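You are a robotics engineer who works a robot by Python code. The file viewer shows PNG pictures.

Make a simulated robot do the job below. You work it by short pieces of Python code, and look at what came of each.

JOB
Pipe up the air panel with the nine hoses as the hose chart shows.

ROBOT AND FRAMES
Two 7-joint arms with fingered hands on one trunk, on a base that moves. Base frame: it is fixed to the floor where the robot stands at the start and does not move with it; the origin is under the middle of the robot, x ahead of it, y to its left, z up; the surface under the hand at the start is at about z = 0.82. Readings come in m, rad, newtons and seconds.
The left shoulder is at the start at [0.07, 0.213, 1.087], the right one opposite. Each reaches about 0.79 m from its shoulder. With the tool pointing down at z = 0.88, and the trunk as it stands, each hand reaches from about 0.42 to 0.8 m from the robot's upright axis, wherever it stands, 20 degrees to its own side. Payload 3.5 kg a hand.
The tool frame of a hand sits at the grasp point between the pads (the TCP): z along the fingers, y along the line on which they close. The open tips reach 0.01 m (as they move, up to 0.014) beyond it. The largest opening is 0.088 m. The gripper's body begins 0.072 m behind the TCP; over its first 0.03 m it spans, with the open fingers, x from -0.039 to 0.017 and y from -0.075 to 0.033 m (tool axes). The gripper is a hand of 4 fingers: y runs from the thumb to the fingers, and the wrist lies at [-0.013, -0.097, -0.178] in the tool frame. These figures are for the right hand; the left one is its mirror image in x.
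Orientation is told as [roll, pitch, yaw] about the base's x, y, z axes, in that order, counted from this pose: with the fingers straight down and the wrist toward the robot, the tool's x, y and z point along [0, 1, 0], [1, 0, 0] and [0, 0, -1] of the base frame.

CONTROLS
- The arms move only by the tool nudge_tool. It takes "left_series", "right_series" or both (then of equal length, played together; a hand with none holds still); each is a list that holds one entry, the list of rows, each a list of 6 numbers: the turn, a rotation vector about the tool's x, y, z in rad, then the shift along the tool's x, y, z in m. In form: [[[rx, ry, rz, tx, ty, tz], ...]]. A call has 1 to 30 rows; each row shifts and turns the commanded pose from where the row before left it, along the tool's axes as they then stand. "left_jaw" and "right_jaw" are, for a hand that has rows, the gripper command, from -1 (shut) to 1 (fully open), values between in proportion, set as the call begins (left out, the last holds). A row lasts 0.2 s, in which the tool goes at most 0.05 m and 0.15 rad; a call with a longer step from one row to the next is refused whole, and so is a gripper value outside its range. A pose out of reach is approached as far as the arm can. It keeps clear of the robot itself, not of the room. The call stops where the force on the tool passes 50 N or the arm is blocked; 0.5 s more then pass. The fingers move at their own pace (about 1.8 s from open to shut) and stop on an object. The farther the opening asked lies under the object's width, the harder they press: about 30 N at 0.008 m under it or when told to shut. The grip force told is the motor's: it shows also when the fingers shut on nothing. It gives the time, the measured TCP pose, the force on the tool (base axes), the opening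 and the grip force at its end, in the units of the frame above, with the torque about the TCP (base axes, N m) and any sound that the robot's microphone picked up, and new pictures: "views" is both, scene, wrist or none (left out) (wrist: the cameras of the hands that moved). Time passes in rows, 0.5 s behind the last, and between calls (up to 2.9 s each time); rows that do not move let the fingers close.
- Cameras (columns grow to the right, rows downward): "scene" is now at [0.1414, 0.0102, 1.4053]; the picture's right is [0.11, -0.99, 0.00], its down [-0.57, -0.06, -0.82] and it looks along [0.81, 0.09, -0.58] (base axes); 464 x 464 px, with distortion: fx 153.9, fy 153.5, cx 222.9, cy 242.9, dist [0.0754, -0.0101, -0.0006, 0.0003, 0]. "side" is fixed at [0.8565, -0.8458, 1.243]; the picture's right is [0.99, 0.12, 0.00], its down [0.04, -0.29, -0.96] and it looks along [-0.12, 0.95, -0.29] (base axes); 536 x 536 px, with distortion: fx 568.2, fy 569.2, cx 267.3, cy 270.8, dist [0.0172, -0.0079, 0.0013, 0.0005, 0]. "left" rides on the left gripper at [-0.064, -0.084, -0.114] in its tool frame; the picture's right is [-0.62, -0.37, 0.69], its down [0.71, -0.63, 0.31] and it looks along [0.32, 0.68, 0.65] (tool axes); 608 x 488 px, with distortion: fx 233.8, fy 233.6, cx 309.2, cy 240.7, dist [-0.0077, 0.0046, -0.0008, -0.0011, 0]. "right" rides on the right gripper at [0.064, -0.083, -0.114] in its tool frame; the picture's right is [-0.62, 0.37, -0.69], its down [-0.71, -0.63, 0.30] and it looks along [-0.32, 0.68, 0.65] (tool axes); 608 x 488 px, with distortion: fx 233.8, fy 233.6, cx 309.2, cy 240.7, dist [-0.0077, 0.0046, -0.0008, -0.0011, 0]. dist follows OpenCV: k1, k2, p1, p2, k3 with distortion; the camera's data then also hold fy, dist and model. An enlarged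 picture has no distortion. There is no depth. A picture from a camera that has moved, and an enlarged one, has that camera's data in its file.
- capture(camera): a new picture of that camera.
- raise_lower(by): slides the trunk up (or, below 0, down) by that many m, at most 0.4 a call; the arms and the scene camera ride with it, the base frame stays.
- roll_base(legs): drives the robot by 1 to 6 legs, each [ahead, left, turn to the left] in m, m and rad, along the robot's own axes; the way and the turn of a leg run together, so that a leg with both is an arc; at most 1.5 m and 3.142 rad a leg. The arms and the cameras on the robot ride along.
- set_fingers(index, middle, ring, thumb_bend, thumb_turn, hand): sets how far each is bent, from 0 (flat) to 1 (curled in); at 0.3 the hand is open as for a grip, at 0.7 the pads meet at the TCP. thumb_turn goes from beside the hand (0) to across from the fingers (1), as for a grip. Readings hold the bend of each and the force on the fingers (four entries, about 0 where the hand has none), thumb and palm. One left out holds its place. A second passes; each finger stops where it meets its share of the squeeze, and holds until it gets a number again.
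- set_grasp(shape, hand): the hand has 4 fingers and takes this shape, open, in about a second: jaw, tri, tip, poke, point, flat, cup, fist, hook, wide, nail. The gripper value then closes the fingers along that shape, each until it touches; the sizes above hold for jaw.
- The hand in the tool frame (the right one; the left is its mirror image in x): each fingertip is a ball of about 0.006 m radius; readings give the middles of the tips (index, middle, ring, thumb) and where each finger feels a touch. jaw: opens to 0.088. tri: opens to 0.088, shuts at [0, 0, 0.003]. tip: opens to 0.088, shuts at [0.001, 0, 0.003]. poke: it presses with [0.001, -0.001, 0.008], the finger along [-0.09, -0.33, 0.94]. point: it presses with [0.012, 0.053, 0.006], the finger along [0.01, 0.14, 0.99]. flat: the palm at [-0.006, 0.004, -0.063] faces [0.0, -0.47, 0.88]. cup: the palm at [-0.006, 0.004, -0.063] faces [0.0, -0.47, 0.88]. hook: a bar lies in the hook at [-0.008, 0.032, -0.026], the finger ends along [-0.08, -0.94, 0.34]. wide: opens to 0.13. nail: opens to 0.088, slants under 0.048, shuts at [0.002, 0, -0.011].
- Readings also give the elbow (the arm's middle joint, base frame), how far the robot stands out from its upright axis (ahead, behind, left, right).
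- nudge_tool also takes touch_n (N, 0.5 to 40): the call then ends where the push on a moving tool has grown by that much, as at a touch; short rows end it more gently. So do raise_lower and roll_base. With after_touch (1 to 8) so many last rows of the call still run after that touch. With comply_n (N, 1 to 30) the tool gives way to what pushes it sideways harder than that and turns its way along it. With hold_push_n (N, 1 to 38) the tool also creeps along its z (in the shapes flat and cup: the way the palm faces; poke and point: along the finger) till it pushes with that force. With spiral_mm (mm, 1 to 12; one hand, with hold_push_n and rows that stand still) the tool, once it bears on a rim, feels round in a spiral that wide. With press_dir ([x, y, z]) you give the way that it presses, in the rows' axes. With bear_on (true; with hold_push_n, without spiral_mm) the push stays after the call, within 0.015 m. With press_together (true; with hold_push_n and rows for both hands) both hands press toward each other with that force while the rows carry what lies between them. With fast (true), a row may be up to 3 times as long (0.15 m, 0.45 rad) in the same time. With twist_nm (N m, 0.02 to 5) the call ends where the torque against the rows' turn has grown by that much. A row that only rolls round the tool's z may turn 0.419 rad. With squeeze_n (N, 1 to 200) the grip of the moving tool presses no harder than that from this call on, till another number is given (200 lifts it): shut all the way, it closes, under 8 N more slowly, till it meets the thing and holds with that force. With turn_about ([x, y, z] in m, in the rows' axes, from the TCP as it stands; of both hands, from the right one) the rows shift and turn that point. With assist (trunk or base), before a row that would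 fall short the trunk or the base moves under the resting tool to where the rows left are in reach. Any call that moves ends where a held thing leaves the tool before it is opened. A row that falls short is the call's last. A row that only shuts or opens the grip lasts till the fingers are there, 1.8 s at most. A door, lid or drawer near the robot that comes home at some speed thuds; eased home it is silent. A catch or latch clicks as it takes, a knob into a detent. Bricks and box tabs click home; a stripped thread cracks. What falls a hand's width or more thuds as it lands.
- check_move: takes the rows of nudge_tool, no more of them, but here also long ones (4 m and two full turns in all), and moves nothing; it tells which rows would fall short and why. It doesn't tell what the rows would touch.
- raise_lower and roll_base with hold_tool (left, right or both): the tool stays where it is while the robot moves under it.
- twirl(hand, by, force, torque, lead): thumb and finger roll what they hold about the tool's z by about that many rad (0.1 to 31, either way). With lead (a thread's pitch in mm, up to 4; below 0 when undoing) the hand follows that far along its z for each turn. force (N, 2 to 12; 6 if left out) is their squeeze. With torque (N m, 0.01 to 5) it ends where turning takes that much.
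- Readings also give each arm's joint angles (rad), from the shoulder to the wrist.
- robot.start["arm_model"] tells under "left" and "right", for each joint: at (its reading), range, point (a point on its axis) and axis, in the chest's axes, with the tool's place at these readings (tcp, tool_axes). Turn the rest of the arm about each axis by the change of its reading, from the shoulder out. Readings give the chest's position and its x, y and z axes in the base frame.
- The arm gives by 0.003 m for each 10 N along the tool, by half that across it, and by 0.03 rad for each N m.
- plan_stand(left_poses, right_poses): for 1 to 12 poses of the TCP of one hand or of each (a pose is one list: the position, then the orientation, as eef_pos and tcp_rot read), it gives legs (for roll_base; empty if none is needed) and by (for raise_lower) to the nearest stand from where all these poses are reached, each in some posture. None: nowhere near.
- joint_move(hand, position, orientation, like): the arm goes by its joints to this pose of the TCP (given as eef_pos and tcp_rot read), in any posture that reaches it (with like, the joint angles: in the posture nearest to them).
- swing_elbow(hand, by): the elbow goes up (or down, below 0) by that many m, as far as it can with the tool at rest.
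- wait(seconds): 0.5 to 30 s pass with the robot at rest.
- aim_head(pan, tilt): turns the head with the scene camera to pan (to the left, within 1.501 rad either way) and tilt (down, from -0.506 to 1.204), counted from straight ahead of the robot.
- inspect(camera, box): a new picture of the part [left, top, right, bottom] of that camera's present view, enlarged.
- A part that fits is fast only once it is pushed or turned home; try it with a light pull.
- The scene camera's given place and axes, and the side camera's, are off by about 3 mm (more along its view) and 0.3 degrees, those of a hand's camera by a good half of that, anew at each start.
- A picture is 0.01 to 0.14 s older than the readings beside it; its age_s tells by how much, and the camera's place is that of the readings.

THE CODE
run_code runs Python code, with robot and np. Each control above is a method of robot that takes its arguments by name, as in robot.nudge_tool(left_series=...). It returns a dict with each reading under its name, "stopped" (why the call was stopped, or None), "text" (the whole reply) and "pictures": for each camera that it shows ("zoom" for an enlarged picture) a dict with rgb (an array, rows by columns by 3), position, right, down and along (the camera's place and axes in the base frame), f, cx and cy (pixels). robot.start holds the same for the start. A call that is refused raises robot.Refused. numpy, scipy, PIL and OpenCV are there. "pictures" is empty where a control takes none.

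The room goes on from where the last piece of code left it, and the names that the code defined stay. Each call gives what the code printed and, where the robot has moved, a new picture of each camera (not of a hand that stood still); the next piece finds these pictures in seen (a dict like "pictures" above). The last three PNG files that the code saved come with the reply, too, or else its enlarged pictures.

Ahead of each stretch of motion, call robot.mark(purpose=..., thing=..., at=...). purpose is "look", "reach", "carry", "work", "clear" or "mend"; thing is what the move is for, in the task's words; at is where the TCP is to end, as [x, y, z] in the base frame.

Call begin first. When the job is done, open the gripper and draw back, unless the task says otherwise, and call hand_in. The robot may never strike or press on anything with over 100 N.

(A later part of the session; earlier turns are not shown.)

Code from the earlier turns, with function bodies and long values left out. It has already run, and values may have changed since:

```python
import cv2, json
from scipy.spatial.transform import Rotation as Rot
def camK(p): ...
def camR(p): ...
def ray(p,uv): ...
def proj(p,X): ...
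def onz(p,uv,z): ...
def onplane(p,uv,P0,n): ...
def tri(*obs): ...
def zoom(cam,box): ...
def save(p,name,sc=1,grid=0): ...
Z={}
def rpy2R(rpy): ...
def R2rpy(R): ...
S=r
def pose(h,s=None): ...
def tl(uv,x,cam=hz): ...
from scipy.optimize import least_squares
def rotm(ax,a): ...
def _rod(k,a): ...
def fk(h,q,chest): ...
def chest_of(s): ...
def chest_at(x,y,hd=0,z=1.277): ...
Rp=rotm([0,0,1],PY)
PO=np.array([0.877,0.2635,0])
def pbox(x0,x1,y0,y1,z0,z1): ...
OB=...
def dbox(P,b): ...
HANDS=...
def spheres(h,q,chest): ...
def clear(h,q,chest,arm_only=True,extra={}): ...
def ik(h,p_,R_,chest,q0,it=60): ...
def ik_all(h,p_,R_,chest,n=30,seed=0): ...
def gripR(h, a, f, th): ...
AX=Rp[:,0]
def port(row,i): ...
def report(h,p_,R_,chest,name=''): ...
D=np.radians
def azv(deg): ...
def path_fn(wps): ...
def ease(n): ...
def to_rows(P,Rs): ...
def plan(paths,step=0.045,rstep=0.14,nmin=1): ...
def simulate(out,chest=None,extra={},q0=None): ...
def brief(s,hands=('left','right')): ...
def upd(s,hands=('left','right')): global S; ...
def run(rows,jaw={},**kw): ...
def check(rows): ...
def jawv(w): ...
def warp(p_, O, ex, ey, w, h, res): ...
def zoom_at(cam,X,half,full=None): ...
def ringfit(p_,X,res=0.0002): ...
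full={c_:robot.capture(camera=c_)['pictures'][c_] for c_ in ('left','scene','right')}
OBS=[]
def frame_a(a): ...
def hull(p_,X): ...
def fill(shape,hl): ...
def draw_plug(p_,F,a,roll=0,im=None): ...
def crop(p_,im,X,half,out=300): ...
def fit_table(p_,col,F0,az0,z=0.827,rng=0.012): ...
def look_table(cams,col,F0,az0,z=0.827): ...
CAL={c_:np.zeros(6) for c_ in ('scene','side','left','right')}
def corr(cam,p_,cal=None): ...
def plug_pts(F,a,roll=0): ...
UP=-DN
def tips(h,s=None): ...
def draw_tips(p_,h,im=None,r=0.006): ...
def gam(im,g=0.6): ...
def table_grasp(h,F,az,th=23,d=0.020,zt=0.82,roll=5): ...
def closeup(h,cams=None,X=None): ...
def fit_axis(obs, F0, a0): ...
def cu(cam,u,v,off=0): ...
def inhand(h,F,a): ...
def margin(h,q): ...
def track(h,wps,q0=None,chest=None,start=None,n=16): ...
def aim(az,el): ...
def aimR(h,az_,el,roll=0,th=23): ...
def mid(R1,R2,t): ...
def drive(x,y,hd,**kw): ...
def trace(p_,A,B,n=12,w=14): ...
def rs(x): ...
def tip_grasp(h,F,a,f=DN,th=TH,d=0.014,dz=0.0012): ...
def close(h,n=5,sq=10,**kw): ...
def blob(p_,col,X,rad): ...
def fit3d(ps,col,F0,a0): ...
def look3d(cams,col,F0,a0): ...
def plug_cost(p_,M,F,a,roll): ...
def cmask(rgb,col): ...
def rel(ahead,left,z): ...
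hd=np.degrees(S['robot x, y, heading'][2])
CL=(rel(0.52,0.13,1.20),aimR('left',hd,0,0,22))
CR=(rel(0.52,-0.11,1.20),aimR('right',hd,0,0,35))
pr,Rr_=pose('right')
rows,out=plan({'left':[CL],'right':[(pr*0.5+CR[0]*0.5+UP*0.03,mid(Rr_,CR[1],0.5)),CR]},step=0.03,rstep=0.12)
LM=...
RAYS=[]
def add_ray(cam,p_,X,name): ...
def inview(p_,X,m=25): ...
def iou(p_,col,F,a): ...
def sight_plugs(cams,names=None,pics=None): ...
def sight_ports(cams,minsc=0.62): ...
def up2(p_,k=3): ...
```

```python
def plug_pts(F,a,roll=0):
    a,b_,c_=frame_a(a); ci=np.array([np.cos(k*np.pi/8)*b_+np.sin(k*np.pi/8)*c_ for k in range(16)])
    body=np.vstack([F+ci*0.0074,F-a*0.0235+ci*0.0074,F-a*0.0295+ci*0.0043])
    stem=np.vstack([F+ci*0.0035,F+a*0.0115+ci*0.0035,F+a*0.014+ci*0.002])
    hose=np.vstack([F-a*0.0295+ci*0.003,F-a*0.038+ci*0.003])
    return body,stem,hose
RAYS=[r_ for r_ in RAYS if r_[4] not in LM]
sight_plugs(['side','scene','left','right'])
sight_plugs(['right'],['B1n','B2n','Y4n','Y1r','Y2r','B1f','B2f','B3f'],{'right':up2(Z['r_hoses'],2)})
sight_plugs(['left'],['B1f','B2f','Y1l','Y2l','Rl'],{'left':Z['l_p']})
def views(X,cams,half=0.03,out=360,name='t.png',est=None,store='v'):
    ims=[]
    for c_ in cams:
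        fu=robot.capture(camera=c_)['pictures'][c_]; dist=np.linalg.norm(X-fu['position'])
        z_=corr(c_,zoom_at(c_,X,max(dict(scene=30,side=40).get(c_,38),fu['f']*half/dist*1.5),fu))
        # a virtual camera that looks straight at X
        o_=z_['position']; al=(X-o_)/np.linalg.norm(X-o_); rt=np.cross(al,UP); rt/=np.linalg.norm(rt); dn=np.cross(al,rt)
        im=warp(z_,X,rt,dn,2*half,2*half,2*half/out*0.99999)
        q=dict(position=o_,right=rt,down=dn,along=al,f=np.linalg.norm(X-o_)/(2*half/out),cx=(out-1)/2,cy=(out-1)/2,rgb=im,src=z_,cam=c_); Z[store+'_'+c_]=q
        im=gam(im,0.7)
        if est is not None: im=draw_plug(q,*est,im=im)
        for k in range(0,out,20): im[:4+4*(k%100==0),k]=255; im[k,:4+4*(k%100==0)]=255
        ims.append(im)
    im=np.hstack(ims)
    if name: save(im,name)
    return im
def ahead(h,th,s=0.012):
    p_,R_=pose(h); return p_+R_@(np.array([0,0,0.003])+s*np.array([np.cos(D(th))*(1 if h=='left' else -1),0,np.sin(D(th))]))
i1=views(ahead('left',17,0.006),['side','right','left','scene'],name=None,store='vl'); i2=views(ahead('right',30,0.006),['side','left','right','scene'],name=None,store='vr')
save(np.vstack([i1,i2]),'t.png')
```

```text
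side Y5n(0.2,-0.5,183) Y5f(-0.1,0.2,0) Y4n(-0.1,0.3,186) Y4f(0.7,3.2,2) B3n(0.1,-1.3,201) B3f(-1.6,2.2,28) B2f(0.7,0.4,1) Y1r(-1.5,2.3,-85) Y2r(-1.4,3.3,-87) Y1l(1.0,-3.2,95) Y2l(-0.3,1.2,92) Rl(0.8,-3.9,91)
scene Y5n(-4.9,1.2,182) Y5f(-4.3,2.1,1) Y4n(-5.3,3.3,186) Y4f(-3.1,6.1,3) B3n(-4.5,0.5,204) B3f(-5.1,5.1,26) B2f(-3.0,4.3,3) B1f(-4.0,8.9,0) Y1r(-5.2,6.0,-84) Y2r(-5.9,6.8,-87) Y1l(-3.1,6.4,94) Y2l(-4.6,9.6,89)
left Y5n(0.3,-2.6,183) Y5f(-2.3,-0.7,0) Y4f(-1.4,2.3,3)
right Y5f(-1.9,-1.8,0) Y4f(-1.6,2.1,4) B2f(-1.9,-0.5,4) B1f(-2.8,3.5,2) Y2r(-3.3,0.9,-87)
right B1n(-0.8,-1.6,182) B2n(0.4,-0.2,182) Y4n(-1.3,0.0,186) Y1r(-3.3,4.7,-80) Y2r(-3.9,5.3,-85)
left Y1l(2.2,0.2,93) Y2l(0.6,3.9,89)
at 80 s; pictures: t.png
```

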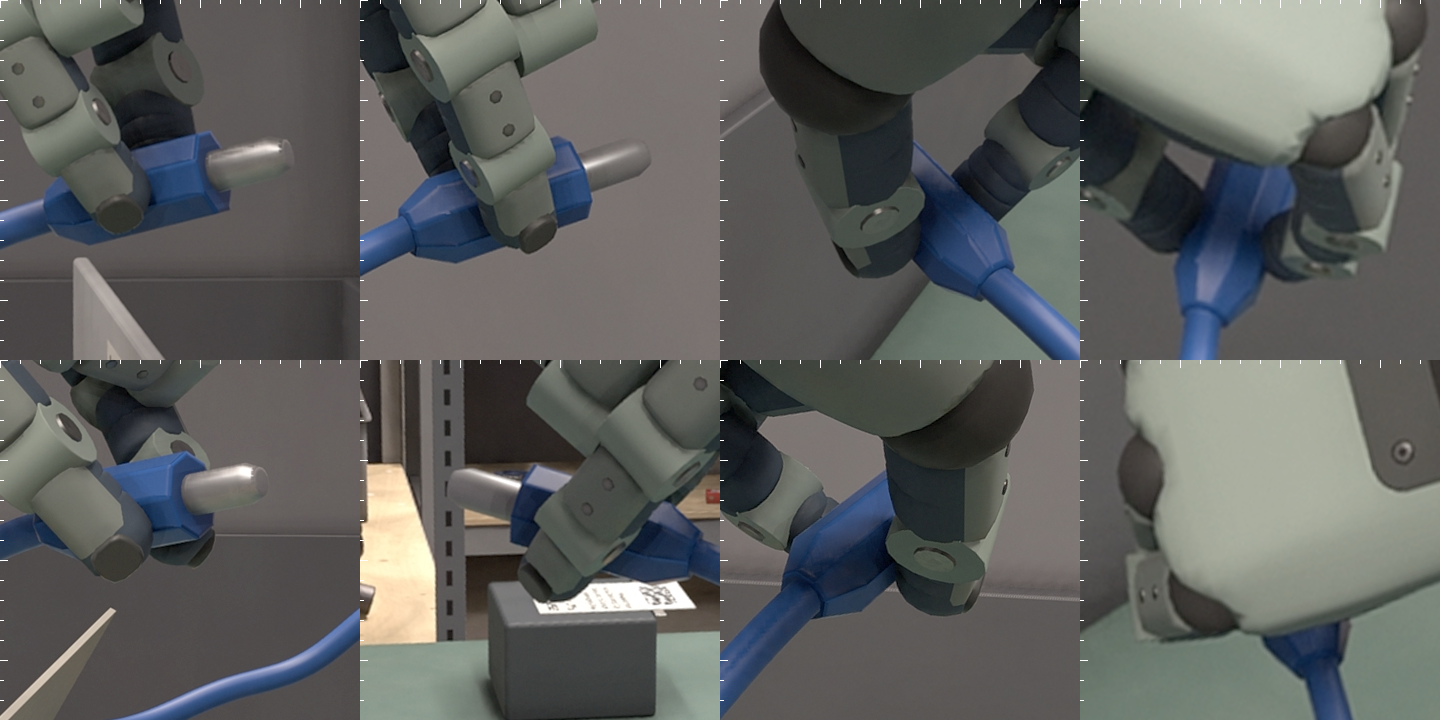

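```python
def add_px(q,uv,name):
    o_,v=ray(q,uv); z_=q['src']; o2,v2=ray(z_['raw'],proj(z_,o_+v*0.3)); add_ray(q['cam'],z_['raw'],o2+v2,name)
for k,uv,n in [('vl_side',(288,156),'pLt'),('vl_right',(288,155),'pLt'),('vl_side',(47,213),'pLr'),('vl_right',(42,228),'pLr'),('vl_left',(277,281),'pLr'),('vl_scene',(121,312),'pLr'),
               ('vr_side',(259,124),'pRt'),('vr_left',(89,124),'pRt'),('vr_left',(340,197),'pRr'),('vr_right',(83,232),'pRr'),('vr_scene',(242,305),'pRr'),('vr_side',(38,172),'pRr')]: add_px(Z[k],uv,n)
# the fingertips seen by the hand and side cameras tie them to the arm
PAN=np.array([0.877,0.2635,0.890,0.029,0.140])
def port(row,i): return np.array([PAN[0],PAN[1],PAN[2]+(PAN[4] if row=='U' else 0)])+rotm([0,0,1],PAN[3])@np.array([0,(9-i)*0.05,0])
KNOWN={}
def ba(verbose=True):
    global PAN,AX,Rp,PO
    cams=list(CAL); free=sorted({r_[4] for r_ in RAYS if not (r_[4][0] in 'UL' and r_[4][1:].isdigit()) and r_[4] not in KNOWN})
    free=[n for n in free if sum(r_[4]==n for r_ in RAYS)>1]
    X0={}
    for n in free:
        A=np.eye(3)*1e-6;b_=np.zeros(3)
        for r_ in RAYS:
            if r_[4]==n: v=r_[2]@r_[3];M=np.eye(3)-np.outer(v,v);A+=M;b_+=M@r_[1]
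        X0[n]=np.linalg.solve(A,b_)
    use=[r_ for r_ in RAYS if r_[4] in X0 or r_[4] in KNOWN or r_[4][1:].isdigit()]
    sig={'scene':[.003,.003,.005,.005,.005,.005],'side':[.003,.003,.005,.005,.005,.005],'left':[.0017,.0017,.0025,.003,.003,.003],'right':[.0017,.0017,.0025,.003,.003,.003]}
    def res(x,det=False):
        C={c_:x[6*i:6*i+6] for i,c_ in enumerate(cams)}; pn=x[24:29]; Rm={c_:Rot.from_rotvec(C[c_][3:]).as_matrix() for c_ in cams}; Rz=rotm([0,0,1],pn[3]); out=[]
        X={n:x[29+3*i:32+3*i] for i,n in enumerate(free)}; X.update(KNOWN)
        for cam,o_,Rc,v,n in use:
            P_=X[n] if n in X else np.array([pn[0],pn[1],pn[2]+(pn[4] if n[0]=='U' else 0)])+Rz@np.array([0,(9-int(n[1:]))*0.05,0])
            d=P_-(o_+Rc@C[cam][:3]); w=Rc@Rm[cam]@v; out.append((d-(d@w)*w)/(0.0005+0.001*np.linalg.norm(d)))
        if det: return np.array(out)
        pri=[C[c_]/sig[c_] for c_ in cams]+[[(pn[4]-0.14)/0.001]]+[[(X[n][2]-0.8275)/0.001] for n in free if n in LM]
        return np.concatenate(out+pri)
    x0=np.concatenate([CAL[c_] for c_ in cams]+[PAN]+[X0[n] for n in free])
    r_=least_squares(res,x0,loss='soft_l1',x_scale=0.001,max_nfev=25); x=r_.x
    for i,c_ in enumerate(cams): CAL[c_]=x[6*i:6*i+6]
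    PAN=x[24:29].copy(); Rp=rotm([0,0,1],PAN[3]); AX=Rp[:,0]; PO=np.array([PAN[0],PAN[1],0])
    if verbose:
        e=np.linalg.norm(res(x,True),axis=1); sd=np.sqrt(np.diag(np.linalg.inv(r_.jac.T@r_.jac)))
        for c_ in cams: print(c_,(CAL[c_][:3]*1000).round(1),np.degrees(CAL[c_][3:]).round(2),'n',sum(u[0]==c_ for u in use),'rms %.2f'%np.sqrt(np.mean([ee**2 for ee,u in zip(e,use) if u[0]==c_])))
        print('panel',PAN,'sd',sd[24:29]); print('worst',[(use[i][0],use[i][4],round(e[i],1)) for i in np.argsort(-e)[:6]])
    return {n:x[29+3*i:32+3*i] for i,n in enumerate(free)}
XL=ba()
for h,t_,r_ in (('left','pLt','pLr'),('right','pRt','pRr')):
    a=XL[t_]-XL[r_]; print('length',np.linalg.norm(a)); a/=np.linalg.norm(a); inhand(h,XL[t_]-a*0.014,a); print(a)
```

```text
scene [ 0.5 -0.4  4.5] [ 0.13 -0.   -0.07] n 22 rms 0.24
side [ 1.4  1.  -1.2] [ 0.09 -0.1   0.04] n 15 rms 0.21
left [-0.9  0.7 -2. ] [-0.07  0.    0.06] n 23 rms 0.22
right [ 0.1 -0.3  0. ] [-0.02  0.16  0.11] n 12 rms 0.38
panel [0.8737 0.2624 0.8919 0.03   0.1397] sd [0.001  0.0007 0.0014 0.0033 0.0007]
worst [('right', 'U9', np.float64(0.6)), ('right', 'pRr', np.float64(0.6)), ('left', 'pRr', np.float64(0.5)), ('right', 'Y2r', np.float64(0.5)), ('right', 'Y2r', np.float64(0.4)), ('side', 'pRt', np.float64(0.4))]
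length 0.04458646927662433
left F_tool [11.8 -0.5  5.8] tip_tool [25.7 -0.4  8. ] theta 8.8  skew 0.3
[ 0.8826 -0.4145  0.2217]
length 0.04424811885532332
right F_tool [-11.3  -0.1   1.9] tip_tool [-24.2   0.2   7.4] theta 23.0  skew 1.3
[ 0.8981 -0.3877  0.2078]
at 80 s; pictures: none, as the robot has not moved
```

```python
drive(0.30,0.50,0)
print(S['left_fingertips'],S['right_fingertips'])
sight_ports(['scene','left','right']); XL=ba()
save(np.zeros((8,8,3),np.uint8),'t.png')
```

```text
t 82.6 stopped None base [0.307, 0.5028, -0.007] chest z 1.2766
  left [0.8212, 0.6353, 1.1972] [ 21.7  -0.3 -90.4] F [-0.2, 0.0, 0.0] w 0.0093 g 10.6 ff [9.5, 0.1, 0.0, 0.0, 9.5, 0.1] q [2.108, 0.857, 1.354, 1.803, 0.887, -0.428, -2.053] clr (0.2439, 'plate', 16)
  right [0.8232, 0.3979, 1.2016] [-35.1   0.3  89.9] F [-0.2, 0.2, -0.8] w 0.0099 g 9.9 ff [7.6, 0.0, 0.0, 0.0, 7.4, 0.1] q [2.534, 0.71, 0.696, 2.016, 0.276, -0.222, -1.899] clr (0.2373, 'chart', 16)
  > left_touch: [[-0.0019, 0.006, 0.0035], -, -, [-0.0024, -0.0074, 0.0021]]
  > right_touch: [[0.0001, 0.0061, 0.0016], -, -, [-0.0001, -0.0059, 0.0016]]
[[-0.002, 0.0083, 0.0026], [0.0066, -0.0023, -0.0485], [0.0208, -0.0031, -0.0561], [-0.0013, -0.0119, 0.0015]] [[0.0006, 0.0097, 0.0029], [-0.0069, -0.002, -0.0485], [-0.0218, -0.0033, -0.0555], [0.0012, -0.0099, 0.0021]]
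scene U1(-0.2,-0.8) U2(0.6,-1.2) U3(1.0,-1.2) U4(0.2,-1.2) U5(0.2,-1.4) U6(-0.2,-1.6) U8(-0.4,-1.8) U9(-0.6,-1.8) L1(0.6,-0.6) L2(0.4,-1.0) L3(0.2,-1.2) L4(0.4,-1.2) L5(0.4,-1.0) L6(0.0,-1.4) L8(-0.2,-1.8) L9(-0.2,-1.4)
left U1(-0.2,0.0) U2(-0.4,-0.2) U3(-0.6,-0.2) U5(-1.2,-0.2) U6(-1.0,0.0) U7(-1.4,0.0) U8(-1.6,0.0) U9(-1.8,0.0) L1(-0.2,0.0) L2(-0.4,-0.4) L3(-0.4,-0.2) L5(-1.2,-1.2)
right U1(2.8,-1.8) U2(2.4,-2.0) U4(1.4,-2.4) U5(0.8,-2.6) U6(0.2,-2.8) U7(-0.4,-3.2) U8(-1.0,-3.4) L1(2.2,-2.4) L2(2.0,-2.8) L3(1.6,-3.0) L4(1.2,-3.4)
scene [ 1.  -0.6  4.4] [ 0.13 -0.04 -0.13] n 38 rms 0.27
side [ 2.1  0.8 -1.4] [ 0.07 -0.14  0.02] n 15 rms 0.24
left [-0.8  0.5 -1.9] [-0.1   0.03  0.05] n 35 rms 0.32
right [0.6 0.7 1.4] [0.1  0.12 0.03] n 23 rms 0.49
panel [0.8733 0.2622 0.892  0.0303 0.1397] sd [0.0004 0.0003 0.0008 0.0015 0.0005]
worst [('right', 'pRr', np.float64(1.3)), ('right', 'U9', np.float64(1.2)), ('left', 'pRr', np.float64(1.2)), ('scene', 'U3', np.float64(0.7)), ('left', 'Y5f', np.float64(0.6)), ('scene', 'Y4n', np.float64(0.6))]
at 83 s; pictures: scene, right, left, side, t.png
```

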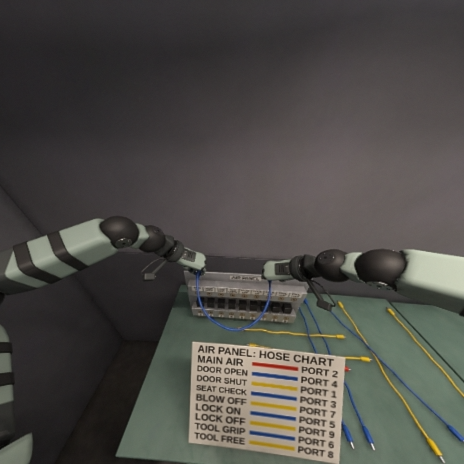

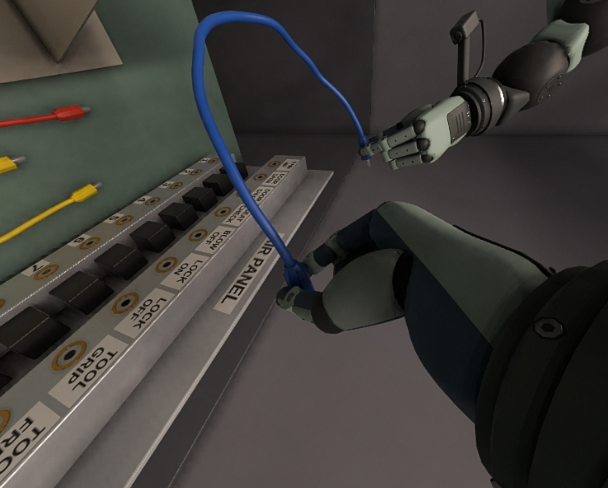

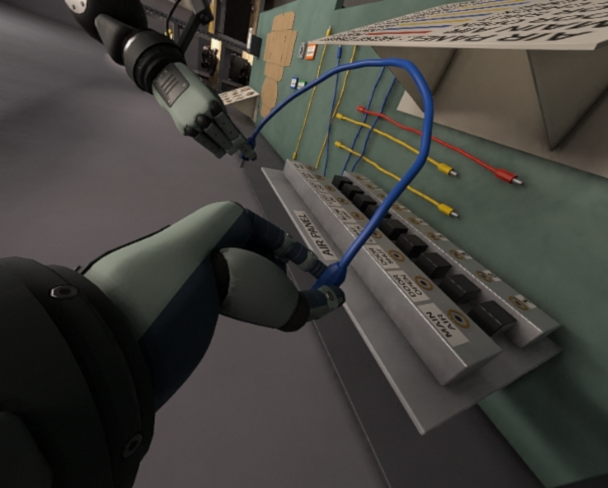

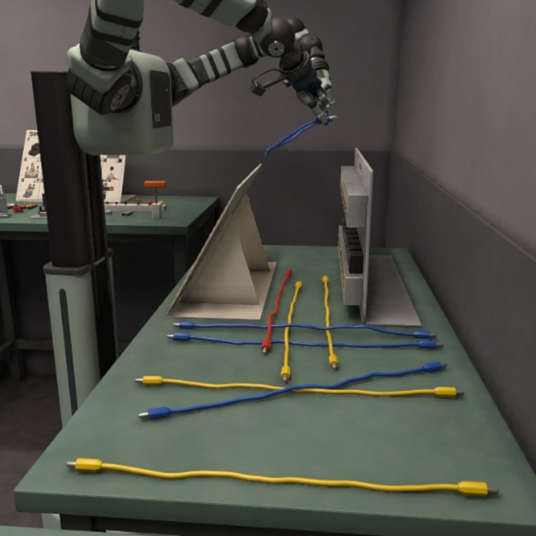

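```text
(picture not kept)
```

```python
def rebuild():
    OB.update({'low':pbox(0,.034,-.04,.44,.855,.912),'up':pbox(0,.034,-.04,.44,1.012,1.075),'sol':pbox(.007,.034,-.02,.42,.91,.953),'plate':pbox(.034,.042,-.061,.461,.82,1.122)})
rebuild()
HANDS[8]=[-0.0245,0.017,-0.034,0.0075]; HANDS[9]=[-0.023,-0.004,-0.042,0.0075]
TIP={'left':np.array([0.0257,-0.0004,0.008]),'right':np.array([-0.0242,0.0002,0.0074])}
def stage(h,row,i,gap,th,roll=0,yaw=0):
    R_=aimR(h,np.degrees(PAN[3])+yaw,0,roll,th); return port(row,i)-AX*gap-R_@TIP[h],R_
SL=stage('left','L',3,0.007,23); WR=(np.array([0.815,0.42,1.09]),aimR('right',2,0,0,33))
rows,out=plan({'left':[(np.array([0.815,0.585,1.04]),SL[1]),(SL[0]-AX*0.01+UP*0.02,SL[1]),SL],'right':[WR]},step=0.03); simulate(out); check(rows)
print(SL[0])
```

```text
sim left n 13 err 0.0000 clear (0.023, 'low', 25) limit margin 0.58 q [ 1.41  0.58  1.14  1.58  0.31  0.06 -2.32]
 sim right n 13 err 0.0002 clear (0.0548, 'chart', 19) limit margin 0.44 q [ 2.24  0.64  0.66  2.02  0.12 -0.01 -2.03]
 arm-arm 0.099
 check: every row is in reach
left fingertips at the last pose, as now bent (base frame): [[0.831, 0.55, 0.888], [0.819, 0.56, 0.939], [0.829, 0.562, 0.95], [0.83, 0.571, 0.888]]
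right fingertips at the last pose, as now bent (base frame): [[0.816, 0.425, 1.086], [0.794, 0.413, 1.134], [0.804, 0.413, 1.147], [0.816, 0.406, 1.087]]
[0.8305 0.5607 0.8893]
at 83 s; pictures: scene, side
```

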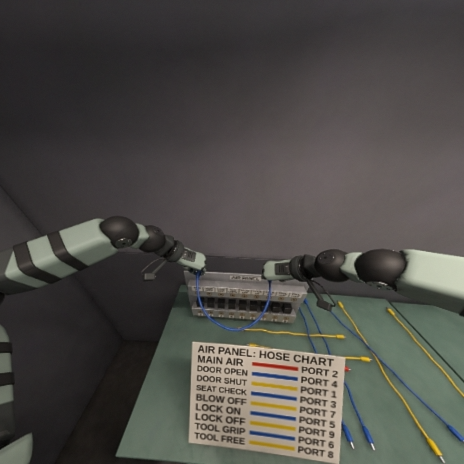

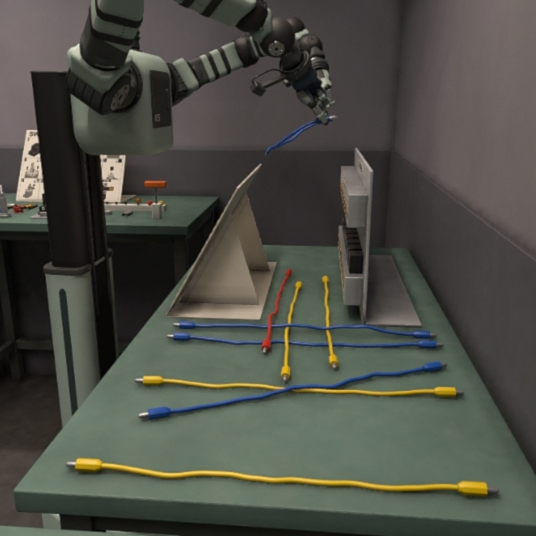

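```python
WR=(np.array([0.825,0.41,1.10]),aimR('right',2,0,0,33))
rows,out=plan({'left':[(np.array([0.823,0.595,1.04]),SL[1]),(SL[0]-AX*0.006+UP*0.02,SL[1]),SL],'right':[WR]},step=0.03)
run(rows)
print((pose('left')[0]-SL[0])*1000)
def est(h,th):
    p_,R_=pose(h); a=R_@np.array([np.cos(D(th))*(1 if h=='left' else -1),0,np.sin(D(th))]); return p_+R_@TIP[h]-a*0.014,a
_=views(port('L',3)-AX*0.02,['side','right','left','scene'],half=0.036,est=est('left',8.8))
```

```text
t 87.0 stopped None base [0.307, 0.5028, -0.007] chest z 1.2721
  left [0.8324, 0.5583, 0.8912] [ 23.1   0.3 -88.4] F [-0.6, 0.1, -0.2] w 0.0082 g 10.5 ff [10.2, 0.0, 0.0, 0.0, 10.0, 0.0] q [1.45, 0.586, 1.11, 1.614, 0.302, 0.072, -2.299] clr (0.0542, 'up', 16)
  right [0.827, 0.4052, 1.0981] [-33.1  -0.2  91.8] F [-0.1, -1.1, 0.1] w 0.0081 g 4.2 ff [0.2, 0.0, 0.0, 0.0, 0.2, 0.1] q [2.288, 0.661, 0.644, 2.011, 0.134, -0.066, -2.023] clr (0.1458, 'chart', 16)
  > left_touch: [[-0.0024, 0.0071, 0.0026], -, -, [-0.0016, -0.0072, 0.003]]
  > left joints allow a turn about the tool's z of: [1.745, -3.316]
  > right joints allow a turn about the tool's z of: [1.222, -1.745]
[ 1.9076 -2.3633  1.9007]
at 88 s; pictures: scene, right, left, side, t.png
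```

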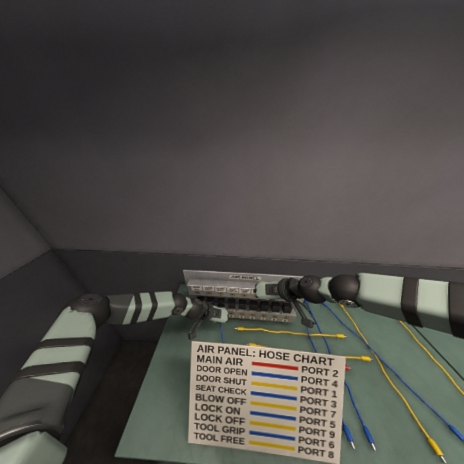

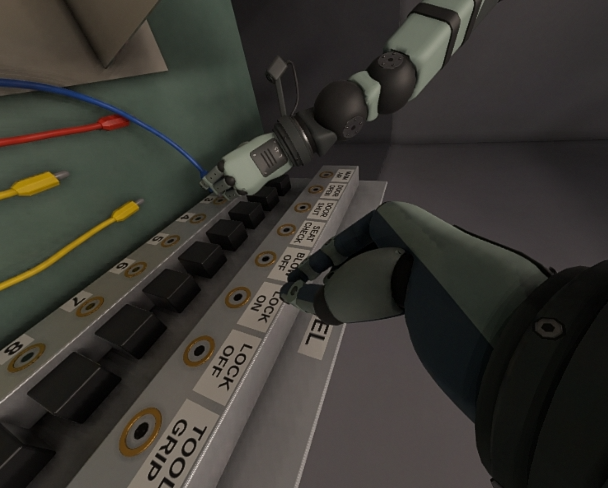

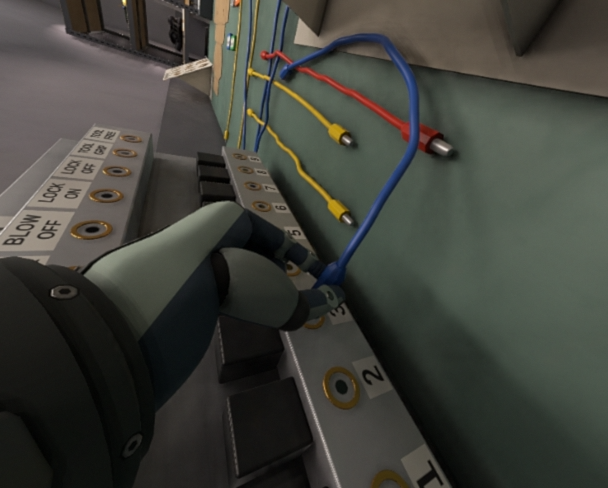

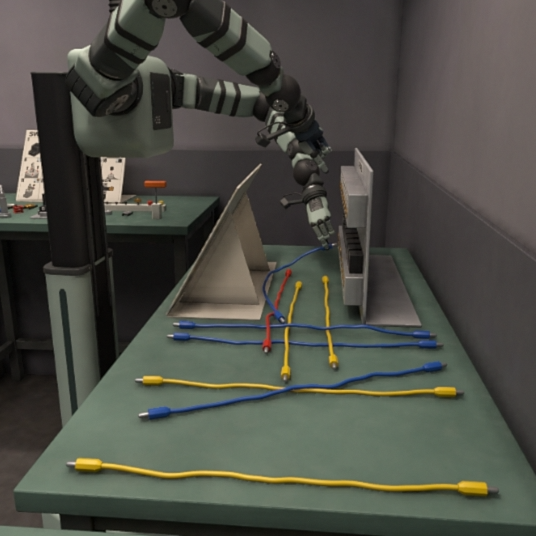

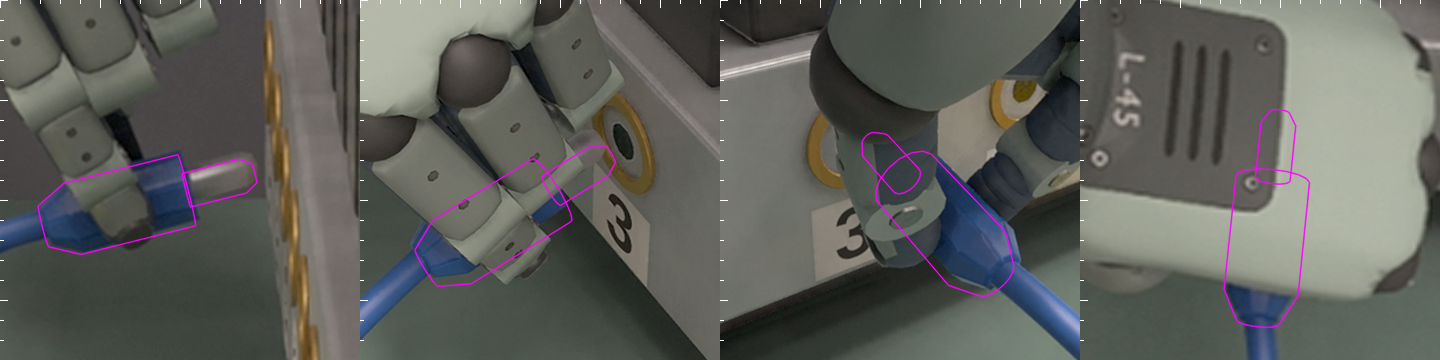

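```python
def pinch(h):
    T=tips(h); return T[[0,3]].mean(0)
def refit(h,obs,th0,store='v',usepinch=True):
    F0,a0=est(h,th0); ob=[(Z[store+'_'+c_],uv,{'t':0.014,'r':-0.0298,'f':0.0,'a':None}[k]) for c_,k,uv in obs]
    F,a,e=fit_axis(ob,F0,a0); Ft,at=inhand(h,F,a); TIP[h]=Ft+at*0.014; PA[h]=at
    d=pinch(h)-F; print('  resid %.1f'%e,'a',a,'pinch: behind front %.1f, off axis'%(-(d@a)*1000),((d-(d@a)*a)*1000).round(1)); return F,a
PA={}
def est(h,th=None):
    p_,R_=pose(h); a=R_@(PA[h] if th is None else np.array([np.cos(D(th))*(1 if h=='left' else -1),0,np.sin(D(th))])); return p_+R_@TIP[h]-a*0.014,a
def off(h,row,i):
    F,a=est(h); d=Rp.T@(F+a*0.014-port(row,i)); al=Rp.T@a; print('tip to port (in, left, up) mm',(d*1000).round(1),'plug yaw %.1f pitch %.1f'%(np.degrees(np.arctan2(al[1],al[0])),np.degrees(np.arcsin(al[2])))); return d
F,a=refit('left',[('side','t',(255,171)),('side','r',(42,226)),('right','t',(243,146)),('right','r',(60,259)),('left','r',(284,276)),('scene','r',(182,322))],8.8)
off('left','L',3)
X=port('L',3)-AX*0.01
im=views(X,['side','right'],half=0.02,out=480,est=(F,a),name=None)
for k,c_ in enumerate(['side','right']):
    for r0 in (0.004,0.0115):
        C=np.array([port('L',3)+r0*(np.cos(t)*Rp[:,1]+np.sin(t)*UP) for t in np.linspace(0,2*np.pi,30)])
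        cv2.polylines(im,[((proj(Z['v_'+c_],C)+[480*k,0])*16).astype(np.int32)],True,(0,255,255),1,cv2.LINE_AA,4)
save(im,'t.png')
```

```text
left F_tool [11.8 -2.   5.6] tip_tool [25.5 -3.   8.2] theta 10.7  skew -4.1
  resid 2.3 a [0.9718 0.0964 0.2151] pinch: behind front 13.9, off axis [-0.1 -0.8  0.7]
tip to port (in, left, up) mm [-5.2  0.1  1.7] plug yaw 3.9 pitch 12.4
at 88 s; pictures: t.png
```

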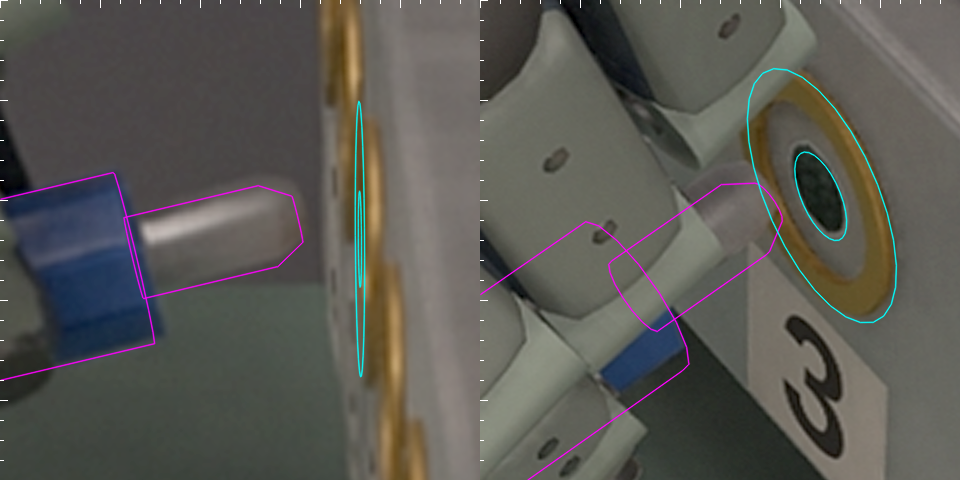

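```python
Tt=tri((Z['v_side'],(298,215)),(Z['v_right'],(767-480,196))); Th=tri((Z['v_side'],(374,252)),(Z['v_right'],(820-480,190)))
print(Tt,Th,port('L',3),(Rp.T@(Tt[0]-Th[0])*1000).round(1))
# side-camera sightings of the rings, for the calibration
zs=corr('side',zoom_at('side',port('L',6),40)); im=cv2.resize(gam(zs['rgb'],0.7),None,fx=2,fy=2,interpolation=cv2.INTER_CUBIC)
for i in range(1,10):
    for dz in (-0.0115,0.0115): u,v=proj(zs,port('L',i)+UP*dz)*2+.5; cv2.line(im,(int(u)-25,int(v)),(int(u)-8,int(v)),(0,255,255),1)
save(im[200:900,350:750],'t.png')
```

```text
(array([0.8592, 0.5625, 0.894 ]), [0.0001, 0.0001]) (array([0.8655, 0.5642, 0.8903]), [0.0, 0.0]) [0.8642 0.5621 0.892 ] [-6.4 -1.5  3.6]
at 88 s; pictures: t.png
```

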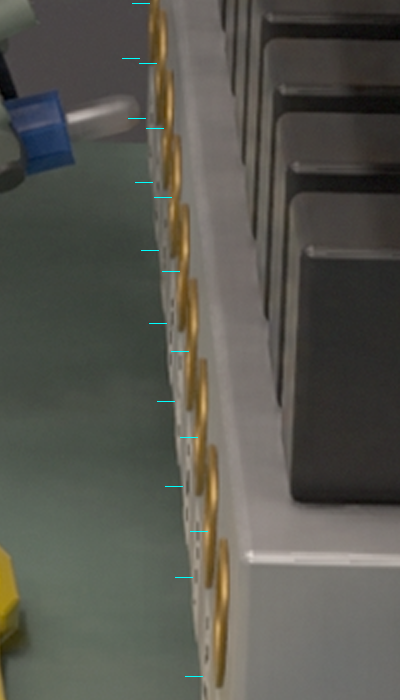

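```python
zs['src']=zs; zs['cam']='side'
for i,(u,v) in {9:(224,614),8:(213,517),7:(202,427),6:(193,345)}.items(): add_px(zs,((u+350-.5)/2,(v+200-.5)/2),'L%d'%i)
add_px(Z['v_side'],(374,252),'L3'); add_px(Z['v_right'],(340,190),'L3')
XL=ba()
def steps(h,offs,n=None,step=0.002):
    # straight legs, given as successive offsets (in, left, up) in mm along the panel's axes
    p_,R_=pose(h); P=[p_]
    for o_ in offs:
        d=Rp@np.array(o_,float)/1000; k=max(1,int(np.ceil(np.linalg.norm(d)/step-1e-6))); P+=[P[-1]+d*(j+1)/k for j in range(k)]
    return {h:to_rows(np.array(P),[R_]*len(P))}
robot.mark(purpose='work',thing='blue hose into port 3',at=list(port('L',3)-AX*0.014))
p0=pose('left')[0]
run(steps('left',[(1.5,0.8,-3.2),(7.5,0,0.3)]),touch_n=2)
print('moved',(Rp.T@(pose('left')[0]-p0)*1000).round(1),S['left_fingertips'])
_=views(port('L',3)-AX*0.015,['side','right','left'],half=0.028,out=400,est=est('left'))
```

```text
scene [ 1.2 -0.7  4.8] [ 0.11 -0.05 -0.13] n 38 rms 0.26
side [ 2.8  1.7 -1.4] [ 0.13 -0.21  0.01] n 20 rms 0.30
left [-0.6  0.5 -1.7] [-0.12  0.04  0.03] n 35 rms 0.33
right [0.4 0.8 1.5] [0.12 0.11 0.04] n 24 rms 0.50
panel [0.8735 0.2622 0.8916 0.0306 0.1397] sd [0.0004 0.0003 0.0007 0.0015 0.0005]
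worst [('right', 'pRr', np.float64(1.3)), ('left', 'pRr', np.float64(1.2)), ('right', 'U9', np.float64(1.0)), ('right', 'Y2r', np.float64(0.7)), ('scene', 'U3', np.float64(0.7)), ('right', 'Y2r', np.float64(0.7))]
t 88.5 stopped stopped in row 1 (right hand): the held thing left the tool; the commanded pose is now the measured one base [0.307, 0.5028, -0.007] chest z 1.2721
  left [0.8323, 0.5583, 0.8912] [ 23.1   0.3 -88.4] F [-0.5, -0.1, 0.8] w 0.0082 g 10.8 ff [10.1, 0.1, 0.0, 0.0, 10.2, 0.0] q [1.45, 0.586, 1.11, 1.614, 0.302, 0.072, -2.299] clr (0.0542, 'up', 16)
  > left_touch: [[-0.0019, 0.0079, 0.0029], -, -, [-0.0008, -0.007, 0.0023]]
  > left joints allow a turn about the tool's z of: [1.745, -3.142]
  > stopped in row 1 (right hand): the held thing left the tool; the commanded pose is now the measured one
moved [-0.1  0.   0. ] [[-0.0017, 0.0103, 0.0035], [0.0066, -0.0023, -0.0485], [0.0208, -0.0031, -0.0561], [-0.0008, -0.0107, 0.0025]]
at 88 s; pictures: scene, side, t.png
```

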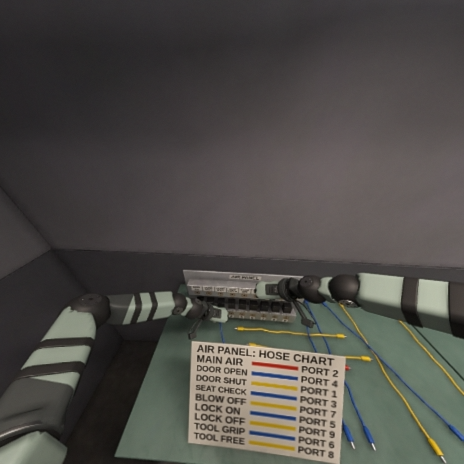

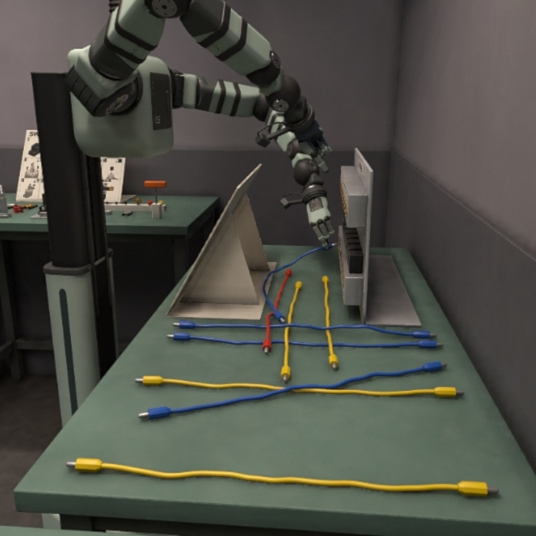

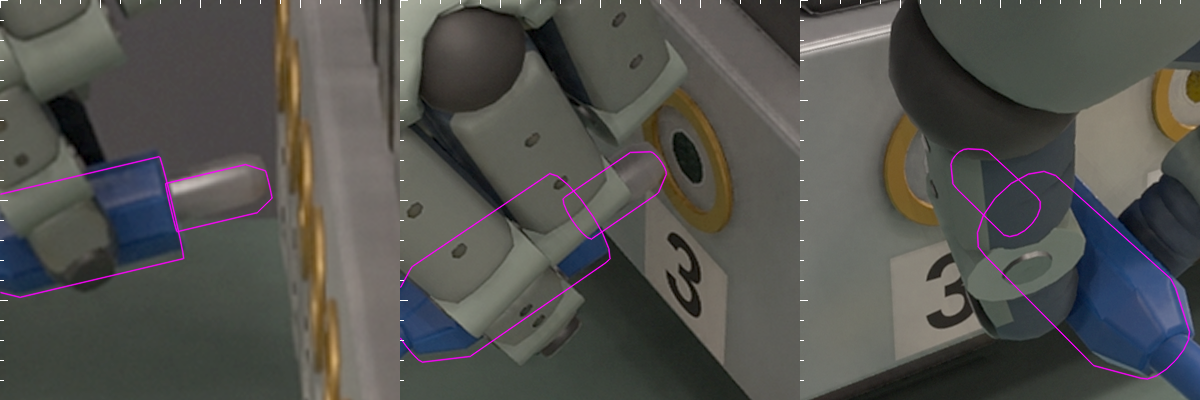

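```python
p0=pose('left')[0]
run(steps('left',[(1.5,0.8,-3.2),(7.5,0,0.3)]),touch_n=2)
print('moved',(Rp.T@(pose('left')[0]-p0)*1000).round(1),S['left_fingertips'])
_=views(port('L',3)-AX*0.015,['side','right','left'],half=0.028,out=400,est=est('left'))
```

```text
t 90.0 stopped None base [0.307, 0.5028, -0.007] chest z 1.272
  left [0.8411, 0.5594, 0.8888] [ 23.    0.3 -88.3] F [-2.0, -0.6, -0.6] w 0.0082 g 10.8 ff [10.1, 0.0, 0.0, 0.0, 10.3, 0.1] q [1.447, 0.569, 1.107, 1.567, 0.297, 0.04, -2.302] clr (0.0452, 'up', 16)
  > left_touch: [[-0.002, 0.0056, 0.0026], -, -, [-0.0008, -0.0069, 0.0028]]
  > left joints allow a turn about the tool's z of: [1.745, -4.538]
moved [ 8.8  0.8 -2.4] [[-0.0017, 0.0103, 0.0035], [0.0066, -0.0023, -0.0485], [0.0208, -0.0031, -0.0561], [-0.0008, -0.0107, 0.0025]]
at 90 s; pictures: scene, left, side, t.png
```

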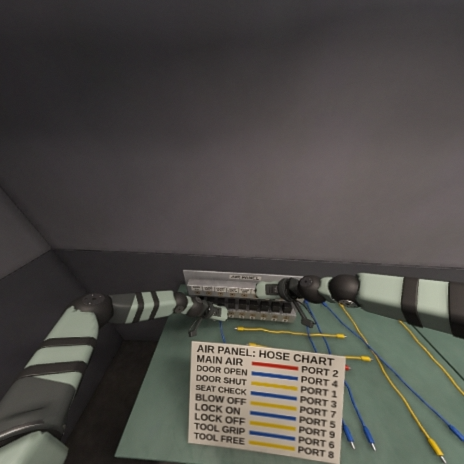

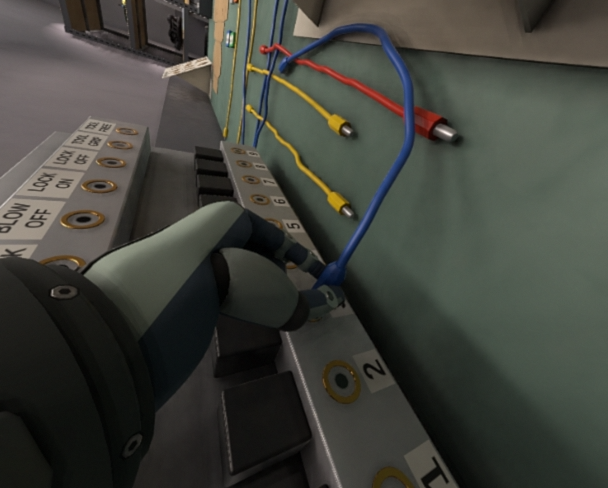

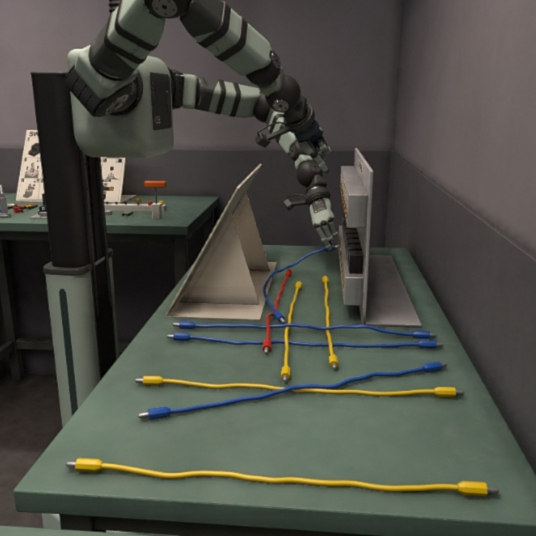

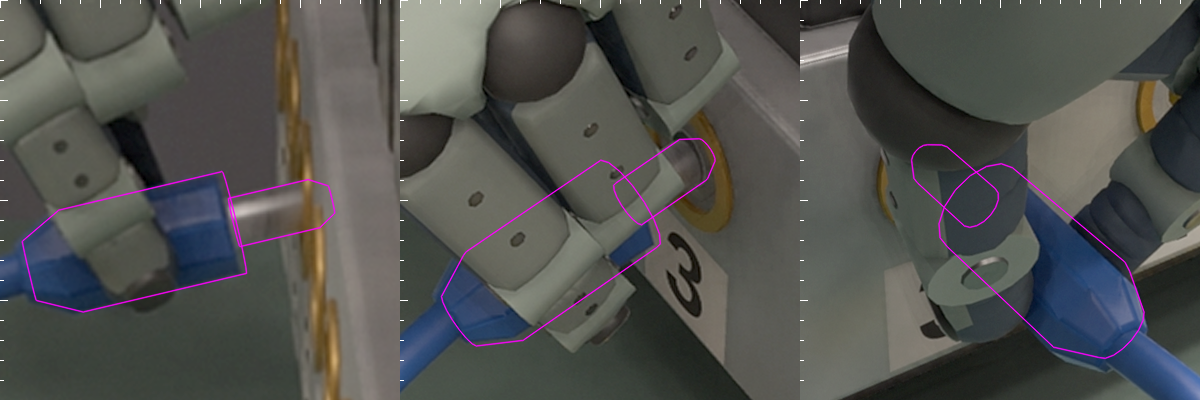

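```python
def axis_off(h,row,i):
    F,a=est(h); return Rp.T@(F-a*0.014-port(row,i))*1000
d=axis_off('left','L',3); print(d,(Rp.T@(pinch('left')-port('L',3))*1000))
p0=pose('left')[0]
run(steps('left',[(2.5,-d[1]*0.8,-d[2]-0.3),(10,0,0)]),touch_n=10)
print('moved',(Rp.T@(pose('left')[0]-p0)*1000).round(1),S['left_fingertips'],(Rp.T@(pinch('left')-port('L',3))*1000))
_=views(port('L',3)-AX*0.015,['side','right','left'],half=0.028,out=400)
```

```text
[-23.8387  -0.8539  -6.2984] [-23.2526  -1.7108  -6.0198]
t 92.5 stopped stopped in row 9 (left hand): the force on the tool changed by as much as was asked; the commanded pose now lies on the row's line, as far along as the tool got base [0.3071, 0.5029, -0.007] chest z 1.2703
  left [0.8453, 0.5584, 0.8924] [ 22.7   0.3 -88.5] F [-4.9, 0.4, -1.4] w 0.0074 g 24.0 ff [23.6, 0.0, 0.0, 0.0, 23.8, 0.0] q [1.464, 0.557, 1.103, 1.548, 0.307, 0.014, -2.286] clr (0.0381, 'up', 16)
  > left_touch: [[-0.0008, 0.0067, 0.0037], -, -, [-0.0014, -0.0072, 0.0017]]
  > left joints allow a turn about the tool's z of: [1.745, -4.538]
  > stopped in row 9 (left hand): the force on the tool changed by as much as was asked; the commanded pose now lies on the row's line, as far along as the tool got
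moved [ 4.2 -1.1  3.6] [[-0.0007, 0.0089, 0.0024], [0.0066, -0.0023, -0.0485], [0.0208, -0.0031, -0.0561], [-0.0025, -0.0103, 0.0024]] [-19.6565  -2.336   -1.9981]
at 93 s; pictures: scene, left, side, t.png
```

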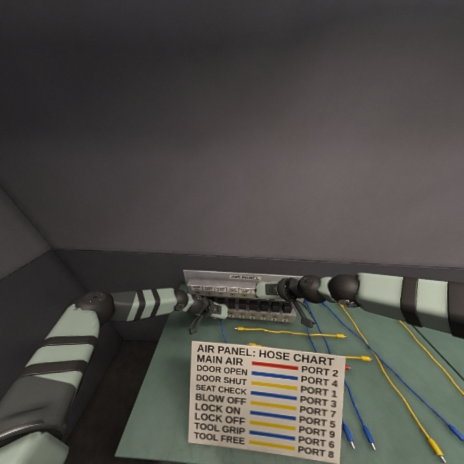

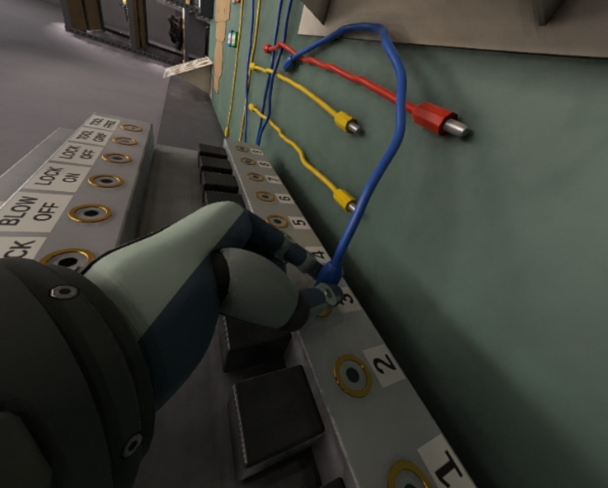

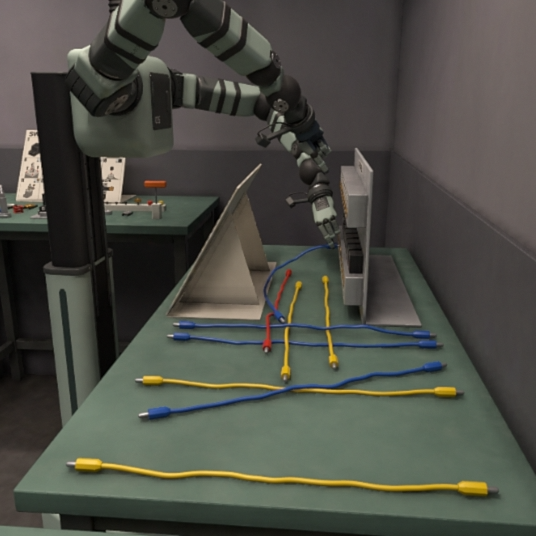

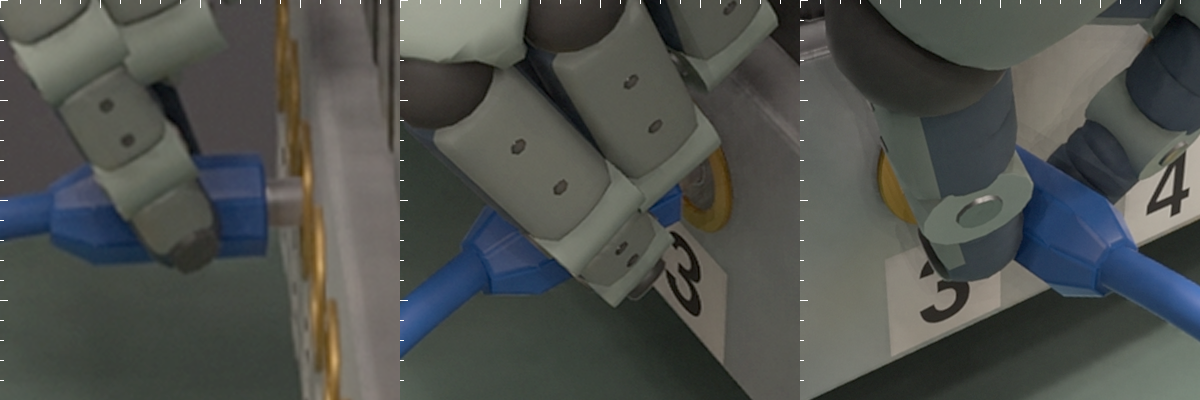

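```python
p0=pose('left')[0]
run(steps('left',[(1,2.0,1.5),(12,0,0)],step=0.0015),touch_n=15)
print('moved',(Rp.T@(pose('left')[0]-p0)*1000).round(1),S['left_fingertips'],(Rp.T@(pinch('left')-port('L',3))*1000))
_=views(port('L',3)-AX*0.015,['side','right','left'],half=0.028,out=400)
```

```text
t 94.9 stopped None base [0.3069, 0.5029, -0.007] chest z 1.2724
  left [0.8529, 0.5607, 0.8933] [ 22.3   0.3 -88.6] F [-11.0, -0.7, -1.0] w 0.0076 g 24.3 ff [24.8, 0.1, 0.1, 0.1, 24.4, 0.0] q [1.468, 0.539, 1.098, 1.497, 0.311, -0.031, -2.285] clr (0.0304, 'up', 16)
  > left_touch: [[-0.002, 0.0071, 0.0027], -, -, [-0.0009, -0.0069, 0.0015]]
  > left joints allow a turn about the tool's z of: [1.745, -4.363]
  > heard: snap
moved [7.7 2.1 0.9] [[-0.0023, 0.0092, 0.0026], [0.0066, -0.0023, -0.0485], [0.0208, -0.0031, -0.0561], [-0.0012, -0.0098, 0.0019]] [-12.203   -0.6697  -1.0158]
at 95 s; pictures: scene, left, side, t.png
```

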